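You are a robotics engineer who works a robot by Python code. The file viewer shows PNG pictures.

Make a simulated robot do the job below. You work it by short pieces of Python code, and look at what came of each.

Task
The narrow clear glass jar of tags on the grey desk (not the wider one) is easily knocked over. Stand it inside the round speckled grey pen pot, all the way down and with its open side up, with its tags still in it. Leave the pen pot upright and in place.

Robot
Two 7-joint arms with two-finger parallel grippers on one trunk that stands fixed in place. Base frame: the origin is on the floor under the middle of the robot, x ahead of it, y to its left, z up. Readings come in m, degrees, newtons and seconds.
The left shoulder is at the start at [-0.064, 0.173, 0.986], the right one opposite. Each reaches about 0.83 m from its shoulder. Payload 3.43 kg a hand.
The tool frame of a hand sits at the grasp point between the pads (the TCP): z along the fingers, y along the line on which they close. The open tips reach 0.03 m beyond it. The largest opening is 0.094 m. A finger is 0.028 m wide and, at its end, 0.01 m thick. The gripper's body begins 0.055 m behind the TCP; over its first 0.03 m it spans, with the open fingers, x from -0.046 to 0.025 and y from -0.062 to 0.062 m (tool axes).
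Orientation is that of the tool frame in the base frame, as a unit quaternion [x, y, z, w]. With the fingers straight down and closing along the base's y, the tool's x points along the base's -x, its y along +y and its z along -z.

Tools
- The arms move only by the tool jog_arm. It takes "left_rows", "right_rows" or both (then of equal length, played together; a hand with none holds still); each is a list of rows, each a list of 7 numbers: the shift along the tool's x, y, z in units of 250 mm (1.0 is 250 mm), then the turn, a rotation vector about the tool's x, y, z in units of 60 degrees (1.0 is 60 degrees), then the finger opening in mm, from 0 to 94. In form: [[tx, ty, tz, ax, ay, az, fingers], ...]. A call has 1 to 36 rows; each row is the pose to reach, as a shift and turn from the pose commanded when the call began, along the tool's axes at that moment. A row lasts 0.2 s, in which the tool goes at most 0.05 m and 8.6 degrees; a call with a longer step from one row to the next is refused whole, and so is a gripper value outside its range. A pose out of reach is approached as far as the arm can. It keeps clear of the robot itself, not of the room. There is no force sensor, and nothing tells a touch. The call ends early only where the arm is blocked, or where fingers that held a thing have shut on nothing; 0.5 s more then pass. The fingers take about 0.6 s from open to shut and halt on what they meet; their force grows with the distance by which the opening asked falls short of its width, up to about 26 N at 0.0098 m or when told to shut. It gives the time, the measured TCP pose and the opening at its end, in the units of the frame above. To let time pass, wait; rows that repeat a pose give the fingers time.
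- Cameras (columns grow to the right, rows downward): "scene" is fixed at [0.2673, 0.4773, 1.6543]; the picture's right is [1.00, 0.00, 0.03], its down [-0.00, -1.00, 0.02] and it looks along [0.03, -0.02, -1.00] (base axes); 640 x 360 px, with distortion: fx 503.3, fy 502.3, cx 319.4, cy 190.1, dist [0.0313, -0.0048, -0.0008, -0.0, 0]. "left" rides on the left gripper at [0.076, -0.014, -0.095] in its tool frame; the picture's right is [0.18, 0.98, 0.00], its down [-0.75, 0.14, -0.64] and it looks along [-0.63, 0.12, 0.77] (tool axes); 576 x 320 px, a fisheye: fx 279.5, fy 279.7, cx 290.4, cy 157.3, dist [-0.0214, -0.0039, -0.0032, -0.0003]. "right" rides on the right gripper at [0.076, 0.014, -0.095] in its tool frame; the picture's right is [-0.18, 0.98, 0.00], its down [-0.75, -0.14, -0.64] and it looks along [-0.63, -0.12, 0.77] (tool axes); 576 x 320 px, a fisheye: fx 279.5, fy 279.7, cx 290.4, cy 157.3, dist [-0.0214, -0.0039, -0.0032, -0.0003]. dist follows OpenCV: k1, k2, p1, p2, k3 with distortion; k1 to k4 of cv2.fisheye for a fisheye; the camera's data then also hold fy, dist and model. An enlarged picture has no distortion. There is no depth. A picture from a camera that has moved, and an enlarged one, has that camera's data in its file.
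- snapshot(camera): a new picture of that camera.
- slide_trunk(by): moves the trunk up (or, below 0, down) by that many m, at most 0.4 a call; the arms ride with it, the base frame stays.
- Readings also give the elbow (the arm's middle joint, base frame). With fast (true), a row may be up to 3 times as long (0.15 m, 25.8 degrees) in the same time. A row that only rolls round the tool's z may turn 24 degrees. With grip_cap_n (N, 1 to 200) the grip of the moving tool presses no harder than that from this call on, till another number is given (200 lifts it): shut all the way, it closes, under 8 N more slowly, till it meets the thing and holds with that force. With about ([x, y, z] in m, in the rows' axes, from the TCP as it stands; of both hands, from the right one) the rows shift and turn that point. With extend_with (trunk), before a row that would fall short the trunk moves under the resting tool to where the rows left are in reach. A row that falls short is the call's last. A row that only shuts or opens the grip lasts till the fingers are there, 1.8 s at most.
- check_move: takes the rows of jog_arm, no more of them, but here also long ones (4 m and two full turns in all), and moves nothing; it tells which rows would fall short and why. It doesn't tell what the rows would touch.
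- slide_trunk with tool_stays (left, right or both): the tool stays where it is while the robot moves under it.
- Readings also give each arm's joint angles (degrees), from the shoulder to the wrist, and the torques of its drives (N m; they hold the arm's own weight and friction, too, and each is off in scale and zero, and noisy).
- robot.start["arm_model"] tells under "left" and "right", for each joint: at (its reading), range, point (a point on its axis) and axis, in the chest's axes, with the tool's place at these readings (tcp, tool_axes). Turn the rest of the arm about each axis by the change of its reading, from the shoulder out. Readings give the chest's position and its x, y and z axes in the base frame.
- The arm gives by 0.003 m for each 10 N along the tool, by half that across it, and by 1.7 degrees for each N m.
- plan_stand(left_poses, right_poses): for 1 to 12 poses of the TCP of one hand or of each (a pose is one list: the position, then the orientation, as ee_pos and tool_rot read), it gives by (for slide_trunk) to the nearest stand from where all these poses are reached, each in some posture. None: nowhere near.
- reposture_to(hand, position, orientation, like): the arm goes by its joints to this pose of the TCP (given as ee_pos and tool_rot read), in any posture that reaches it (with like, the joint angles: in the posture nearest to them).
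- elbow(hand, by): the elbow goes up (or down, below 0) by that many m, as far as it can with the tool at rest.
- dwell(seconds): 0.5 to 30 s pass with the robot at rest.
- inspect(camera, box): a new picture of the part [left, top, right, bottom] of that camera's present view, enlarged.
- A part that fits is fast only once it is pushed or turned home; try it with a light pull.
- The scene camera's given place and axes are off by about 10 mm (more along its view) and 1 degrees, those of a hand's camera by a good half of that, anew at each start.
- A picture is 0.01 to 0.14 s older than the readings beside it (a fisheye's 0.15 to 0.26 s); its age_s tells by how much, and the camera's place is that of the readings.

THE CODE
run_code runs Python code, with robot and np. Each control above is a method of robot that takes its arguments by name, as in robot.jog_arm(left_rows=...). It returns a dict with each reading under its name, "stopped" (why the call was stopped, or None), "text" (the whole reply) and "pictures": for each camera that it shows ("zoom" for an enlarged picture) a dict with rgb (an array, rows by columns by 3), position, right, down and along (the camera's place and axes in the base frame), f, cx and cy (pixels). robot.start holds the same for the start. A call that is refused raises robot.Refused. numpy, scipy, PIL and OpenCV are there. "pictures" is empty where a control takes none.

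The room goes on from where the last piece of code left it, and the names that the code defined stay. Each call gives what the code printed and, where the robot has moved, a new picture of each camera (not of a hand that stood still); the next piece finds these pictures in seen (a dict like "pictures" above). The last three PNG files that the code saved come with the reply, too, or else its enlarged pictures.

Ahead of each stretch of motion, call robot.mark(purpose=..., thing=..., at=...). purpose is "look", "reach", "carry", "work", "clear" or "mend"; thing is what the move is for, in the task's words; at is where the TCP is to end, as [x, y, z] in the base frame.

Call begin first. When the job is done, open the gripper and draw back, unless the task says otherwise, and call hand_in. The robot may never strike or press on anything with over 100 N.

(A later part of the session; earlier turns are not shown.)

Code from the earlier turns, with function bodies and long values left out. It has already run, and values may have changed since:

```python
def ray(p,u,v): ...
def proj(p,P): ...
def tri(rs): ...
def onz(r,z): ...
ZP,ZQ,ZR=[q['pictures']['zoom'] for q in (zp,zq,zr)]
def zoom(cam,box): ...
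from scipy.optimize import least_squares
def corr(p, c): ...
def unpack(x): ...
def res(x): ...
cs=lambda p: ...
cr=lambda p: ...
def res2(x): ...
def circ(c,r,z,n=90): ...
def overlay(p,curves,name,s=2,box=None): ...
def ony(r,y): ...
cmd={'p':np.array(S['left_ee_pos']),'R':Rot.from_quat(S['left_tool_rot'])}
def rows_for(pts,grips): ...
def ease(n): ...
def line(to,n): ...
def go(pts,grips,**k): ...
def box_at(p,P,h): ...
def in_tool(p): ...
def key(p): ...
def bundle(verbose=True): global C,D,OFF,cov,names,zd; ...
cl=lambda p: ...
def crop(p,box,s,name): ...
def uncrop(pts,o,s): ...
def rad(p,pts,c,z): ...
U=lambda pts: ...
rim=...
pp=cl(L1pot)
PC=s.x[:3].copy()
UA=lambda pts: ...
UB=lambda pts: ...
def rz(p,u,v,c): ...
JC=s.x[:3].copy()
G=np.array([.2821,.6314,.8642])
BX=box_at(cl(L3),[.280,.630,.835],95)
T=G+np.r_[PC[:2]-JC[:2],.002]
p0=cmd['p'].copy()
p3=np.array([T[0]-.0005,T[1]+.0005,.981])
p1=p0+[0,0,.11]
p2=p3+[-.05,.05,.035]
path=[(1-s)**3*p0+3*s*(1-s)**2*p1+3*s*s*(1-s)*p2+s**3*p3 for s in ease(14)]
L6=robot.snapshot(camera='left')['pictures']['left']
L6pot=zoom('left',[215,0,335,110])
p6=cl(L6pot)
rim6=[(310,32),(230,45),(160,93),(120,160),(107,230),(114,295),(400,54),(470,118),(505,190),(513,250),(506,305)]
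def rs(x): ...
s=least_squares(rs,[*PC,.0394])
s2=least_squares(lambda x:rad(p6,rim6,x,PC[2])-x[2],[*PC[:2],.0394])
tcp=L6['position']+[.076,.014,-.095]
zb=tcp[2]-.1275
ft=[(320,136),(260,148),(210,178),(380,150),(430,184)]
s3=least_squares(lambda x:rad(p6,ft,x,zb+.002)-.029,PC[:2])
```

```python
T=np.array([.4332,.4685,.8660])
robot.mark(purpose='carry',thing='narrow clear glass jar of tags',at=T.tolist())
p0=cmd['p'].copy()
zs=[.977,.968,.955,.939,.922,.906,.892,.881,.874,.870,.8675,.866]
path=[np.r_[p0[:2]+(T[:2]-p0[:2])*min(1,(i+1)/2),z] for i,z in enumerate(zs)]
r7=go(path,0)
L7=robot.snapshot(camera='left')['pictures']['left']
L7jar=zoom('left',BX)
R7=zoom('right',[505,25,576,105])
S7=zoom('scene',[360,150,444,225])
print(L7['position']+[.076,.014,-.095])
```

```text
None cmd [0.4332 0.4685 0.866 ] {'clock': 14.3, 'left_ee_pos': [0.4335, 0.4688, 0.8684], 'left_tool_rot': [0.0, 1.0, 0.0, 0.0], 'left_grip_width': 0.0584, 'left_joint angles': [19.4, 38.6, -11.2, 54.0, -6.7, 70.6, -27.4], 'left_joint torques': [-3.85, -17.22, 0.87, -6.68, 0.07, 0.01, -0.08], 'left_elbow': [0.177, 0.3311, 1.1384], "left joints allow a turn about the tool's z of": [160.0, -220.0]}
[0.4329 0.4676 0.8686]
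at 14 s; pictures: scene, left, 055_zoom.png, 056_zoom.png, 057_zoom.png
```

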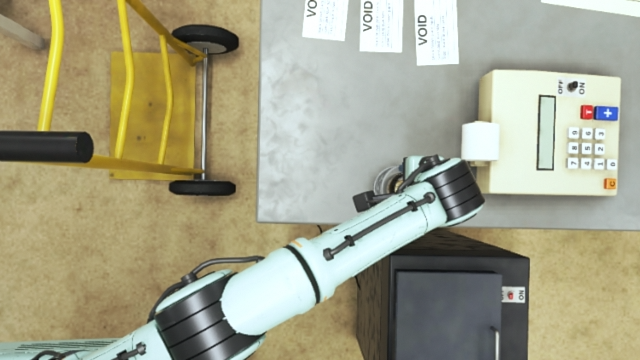

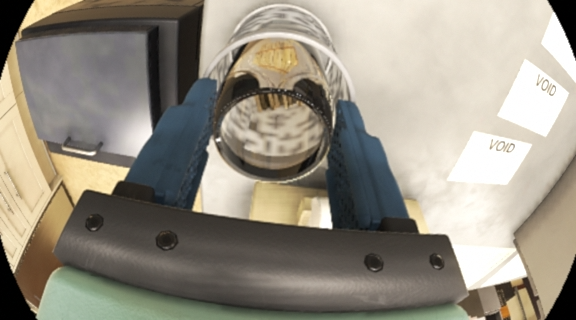

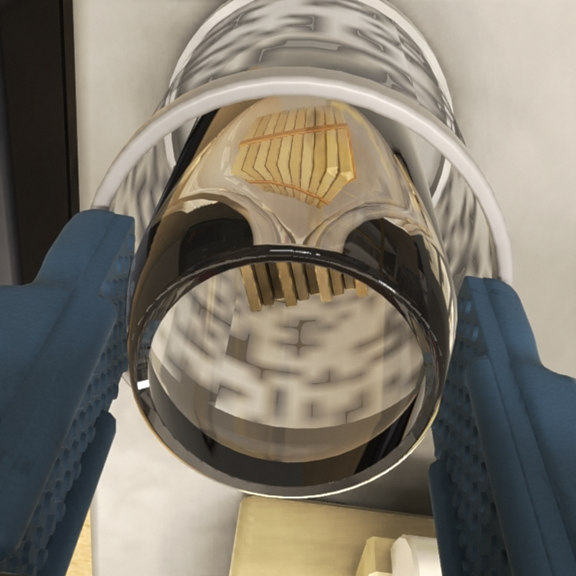

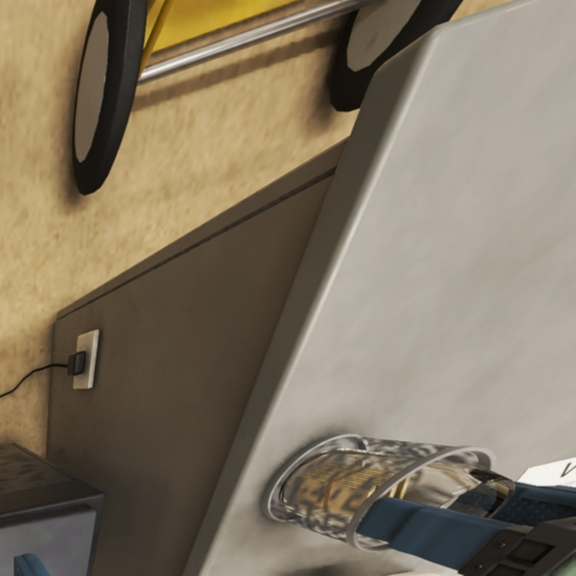

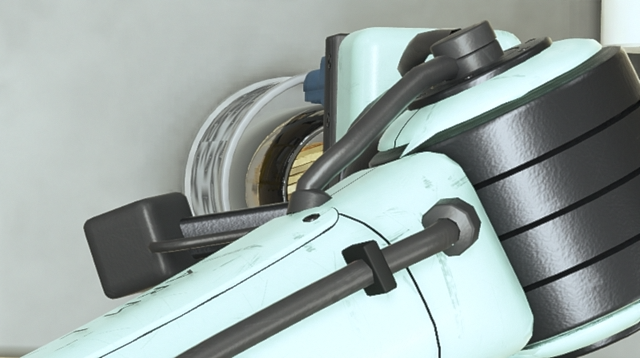

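```python
p7=cl(L7jar)
rim7=[(300,88),(230,95),(170,121),(125,162),(100,200),(380,104),(440,142),(485,200),(504,260)]
s=least_squares(lambda x:rad(p7,rim7,x,x[2])-.0396,PC); print('rim',s.x,s.fun)
print('tips z',L7['position'][2]-.125)
tq=[robot.snapshot(camera='left') for i in range(8)]
print(tq[0].keys())
if 'left_joint torques' in tq[0]: print(np.array([t['left_joint torques'] for t in tq]),[t['left_ee_pos'] for t in tq])
crop(R7,(250,415,530,576),4,'a.png'); crop(ZP,(250,415,530,576),4,'b.png')
Lb=zoom('left',[230,0,330,70]); crop(Lb,(0,0,576,400),2,'c.png')
```

```text
rim [0.4333 0.4687 0.8353] [-0.0001 -0.     -0.     -0.0001  0.0001  0.0002  0.0001 -0.0001 -0.    ]
tips z 0.8386
dict_keys(['stopped', 'text', 'taken', 'pictures'])
at 14 s; pictures: a.png, b.png, c.png
```

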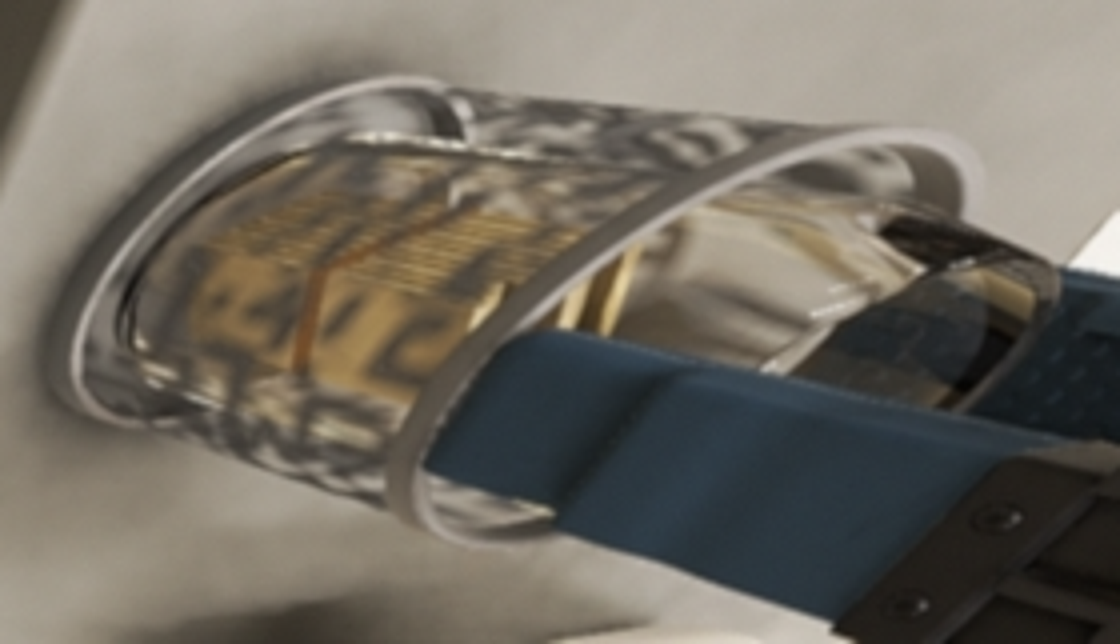

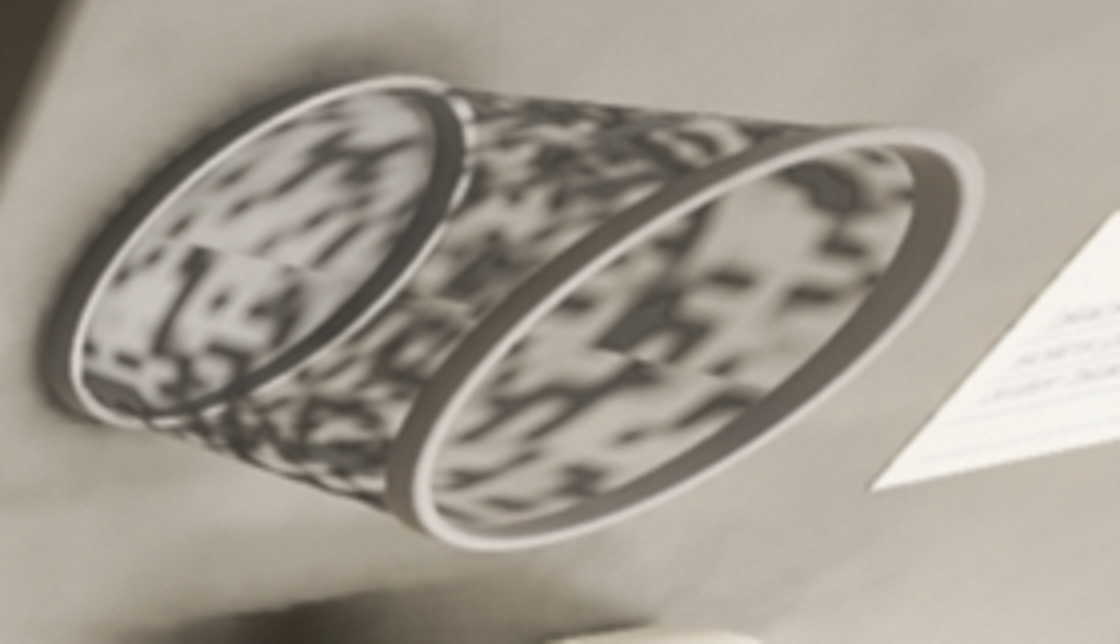

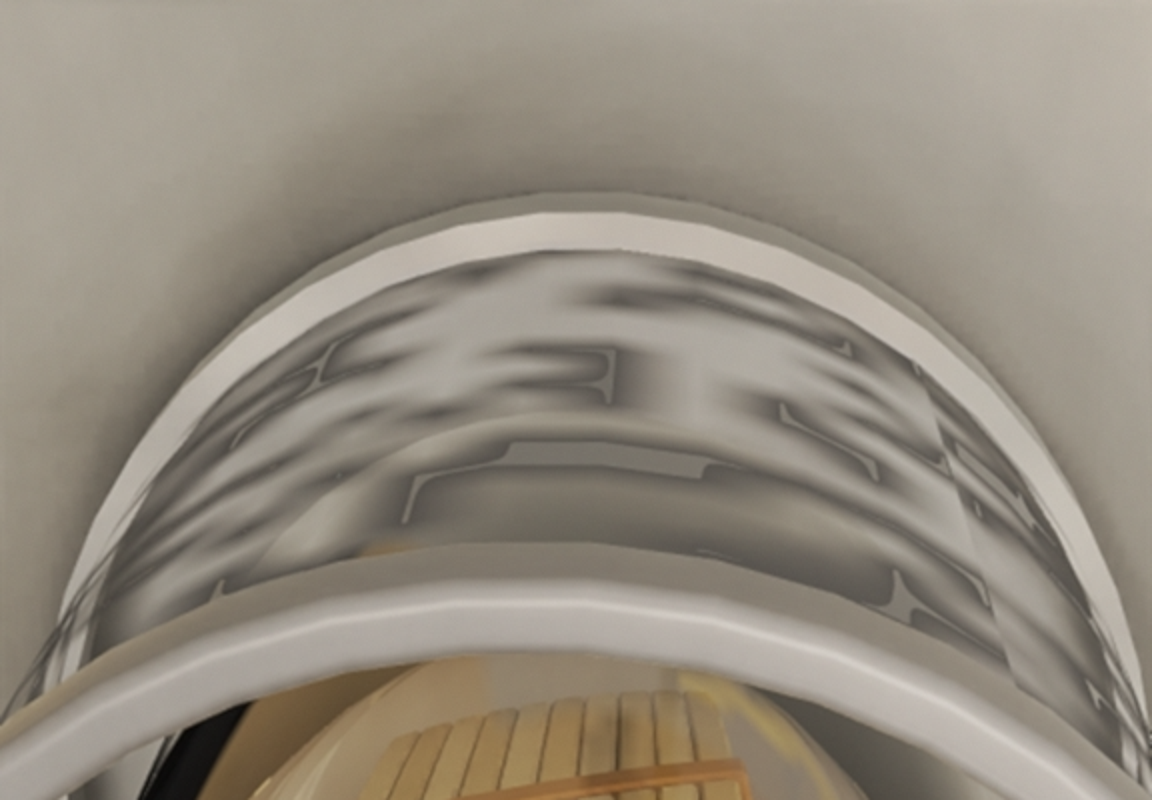

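```python
robot.mark(purpose='clear',thing='narrow clear glass jar of tags',at=[.41,.455,.97])
r8=go([cmd['p'].copy()],76)
L8jar=zoom('left',BX)
```

```text
None cmd [0.4332 0.4685 0.866 ] {'clock': 14.8, 'left_ee_pos': [0.4335, 0.4688, 0.8683], 'left_tool_rot': [0.0, 1.0, 0.0, 0.0], 'left_grip_width': 0.0768, 'left_joint angles': [19.4, 38.6, -11.2, 54.1, -6.7, 70.6, -27.4], 'left_joint torques': [-4.1, -17.31, 0.96, -5.99, 0.06, 0.09, -0.05], 'left_elbow': [0.177, 0.3311, 1.1384], "left joints allow a turn about the tool's z of": [160.0, -220.0]}
at 15 s; pictures: scene, left, 069_zoom.png
```

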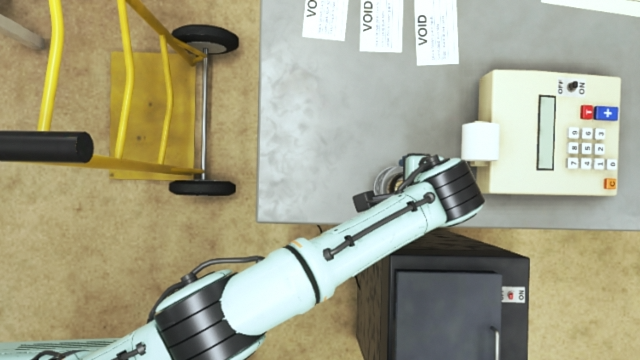

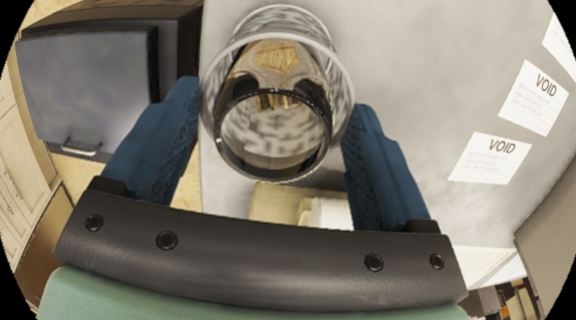

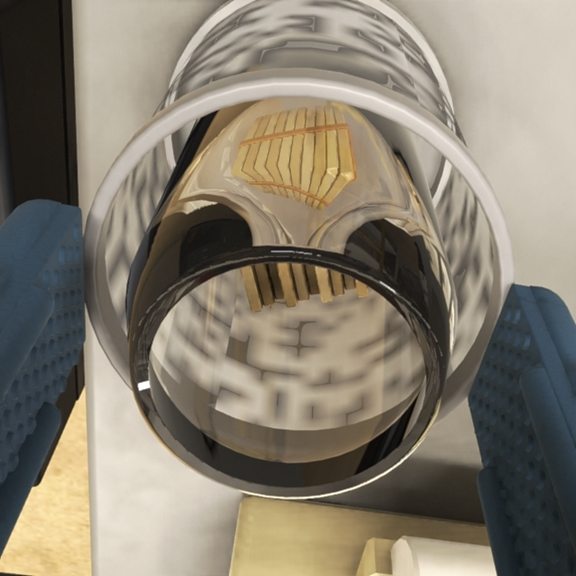

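```python
p0=cmd['p'].copy(); p3=np.array([.36,.39,.99]); p1=p0+[0,0,.09]; p2=p0+[0,0,.12]
robot.mark(purpose='clear',thing='narrow clear glass jar of tags',at=p3.tolist())
path=[(1-s)**3*p0+3*s*(1-s)**2*p1+3*s*s*(1-s)*p2+s**3*p3 for s in ease(8)]
r9=go(path,[80,88,94,94,94,94,94,94])
S9=zoom('scene',[360,150,444,225]); R9=zoom('right',[505,25,576,105])
L9=robot.snapshot(camera='left')['pictures']['left']; L9z=zoom('left',box_at(cl(L9),[.433,.469,.81],60))
```

```text
None cmd [0.36 0.39 0.99] {'clock': 17.0, 'left_ee_pos': [0.361, 0.3909, 0.9917], 'left_tool_rot': [0.0, 1.0, 0.0, 0.0], 'left_grip_width': 0.0938, 'left_joint angles': [6.6, 12.4, -11.4, 80.1, -14.3, 73.2, -16.7], 'left_joint torques': [-3.55, -12.75, 1.93, -6.35, 0.11, 0.18, -0.01], 'left_elbow': [0.0824, 0.298, 1.2499], "left joints allow a turn about the tool's z of": [160.0, -230.0]}
at 17 s; pictures: scene, left, 072_zoom.png, 073_zoom.png, 075_zoom.png
```

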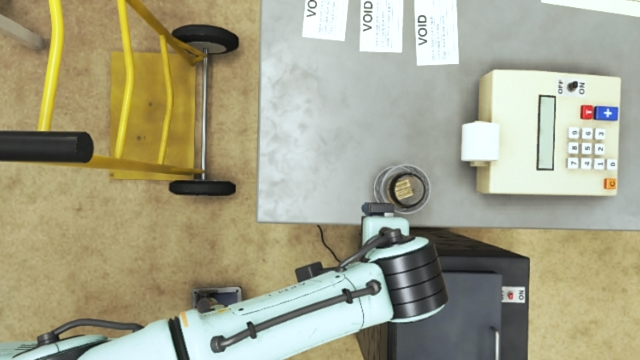

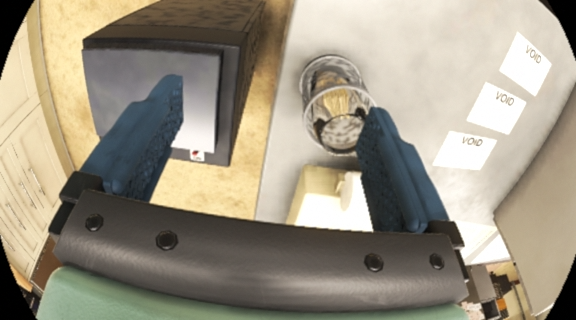

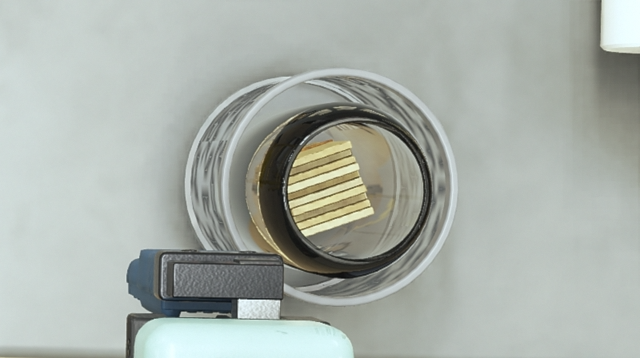

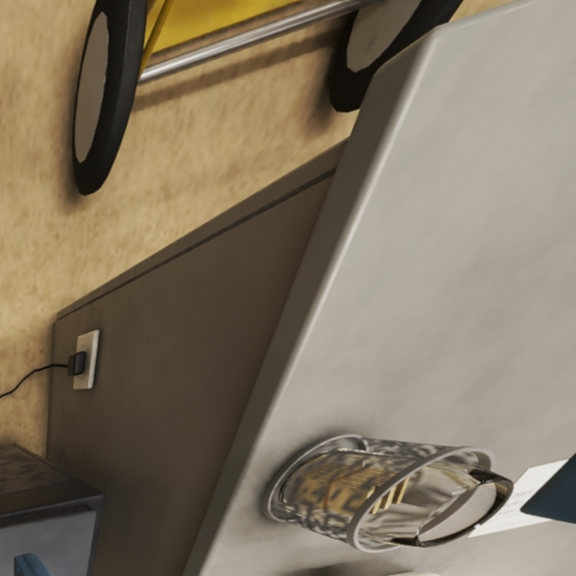

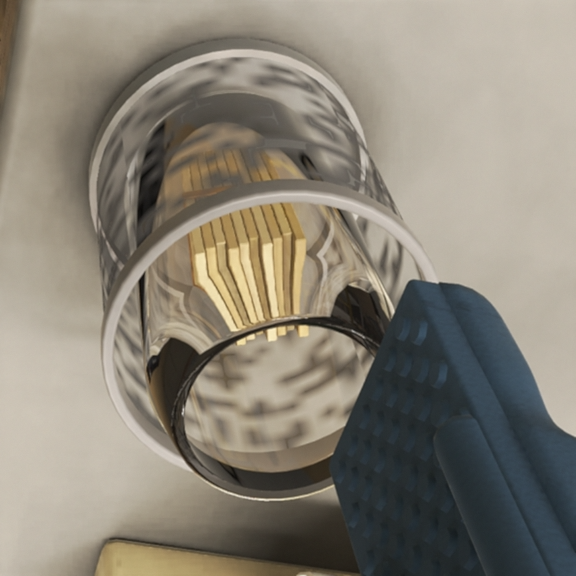

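Request:
hand_in()

```text
Handed in.
```

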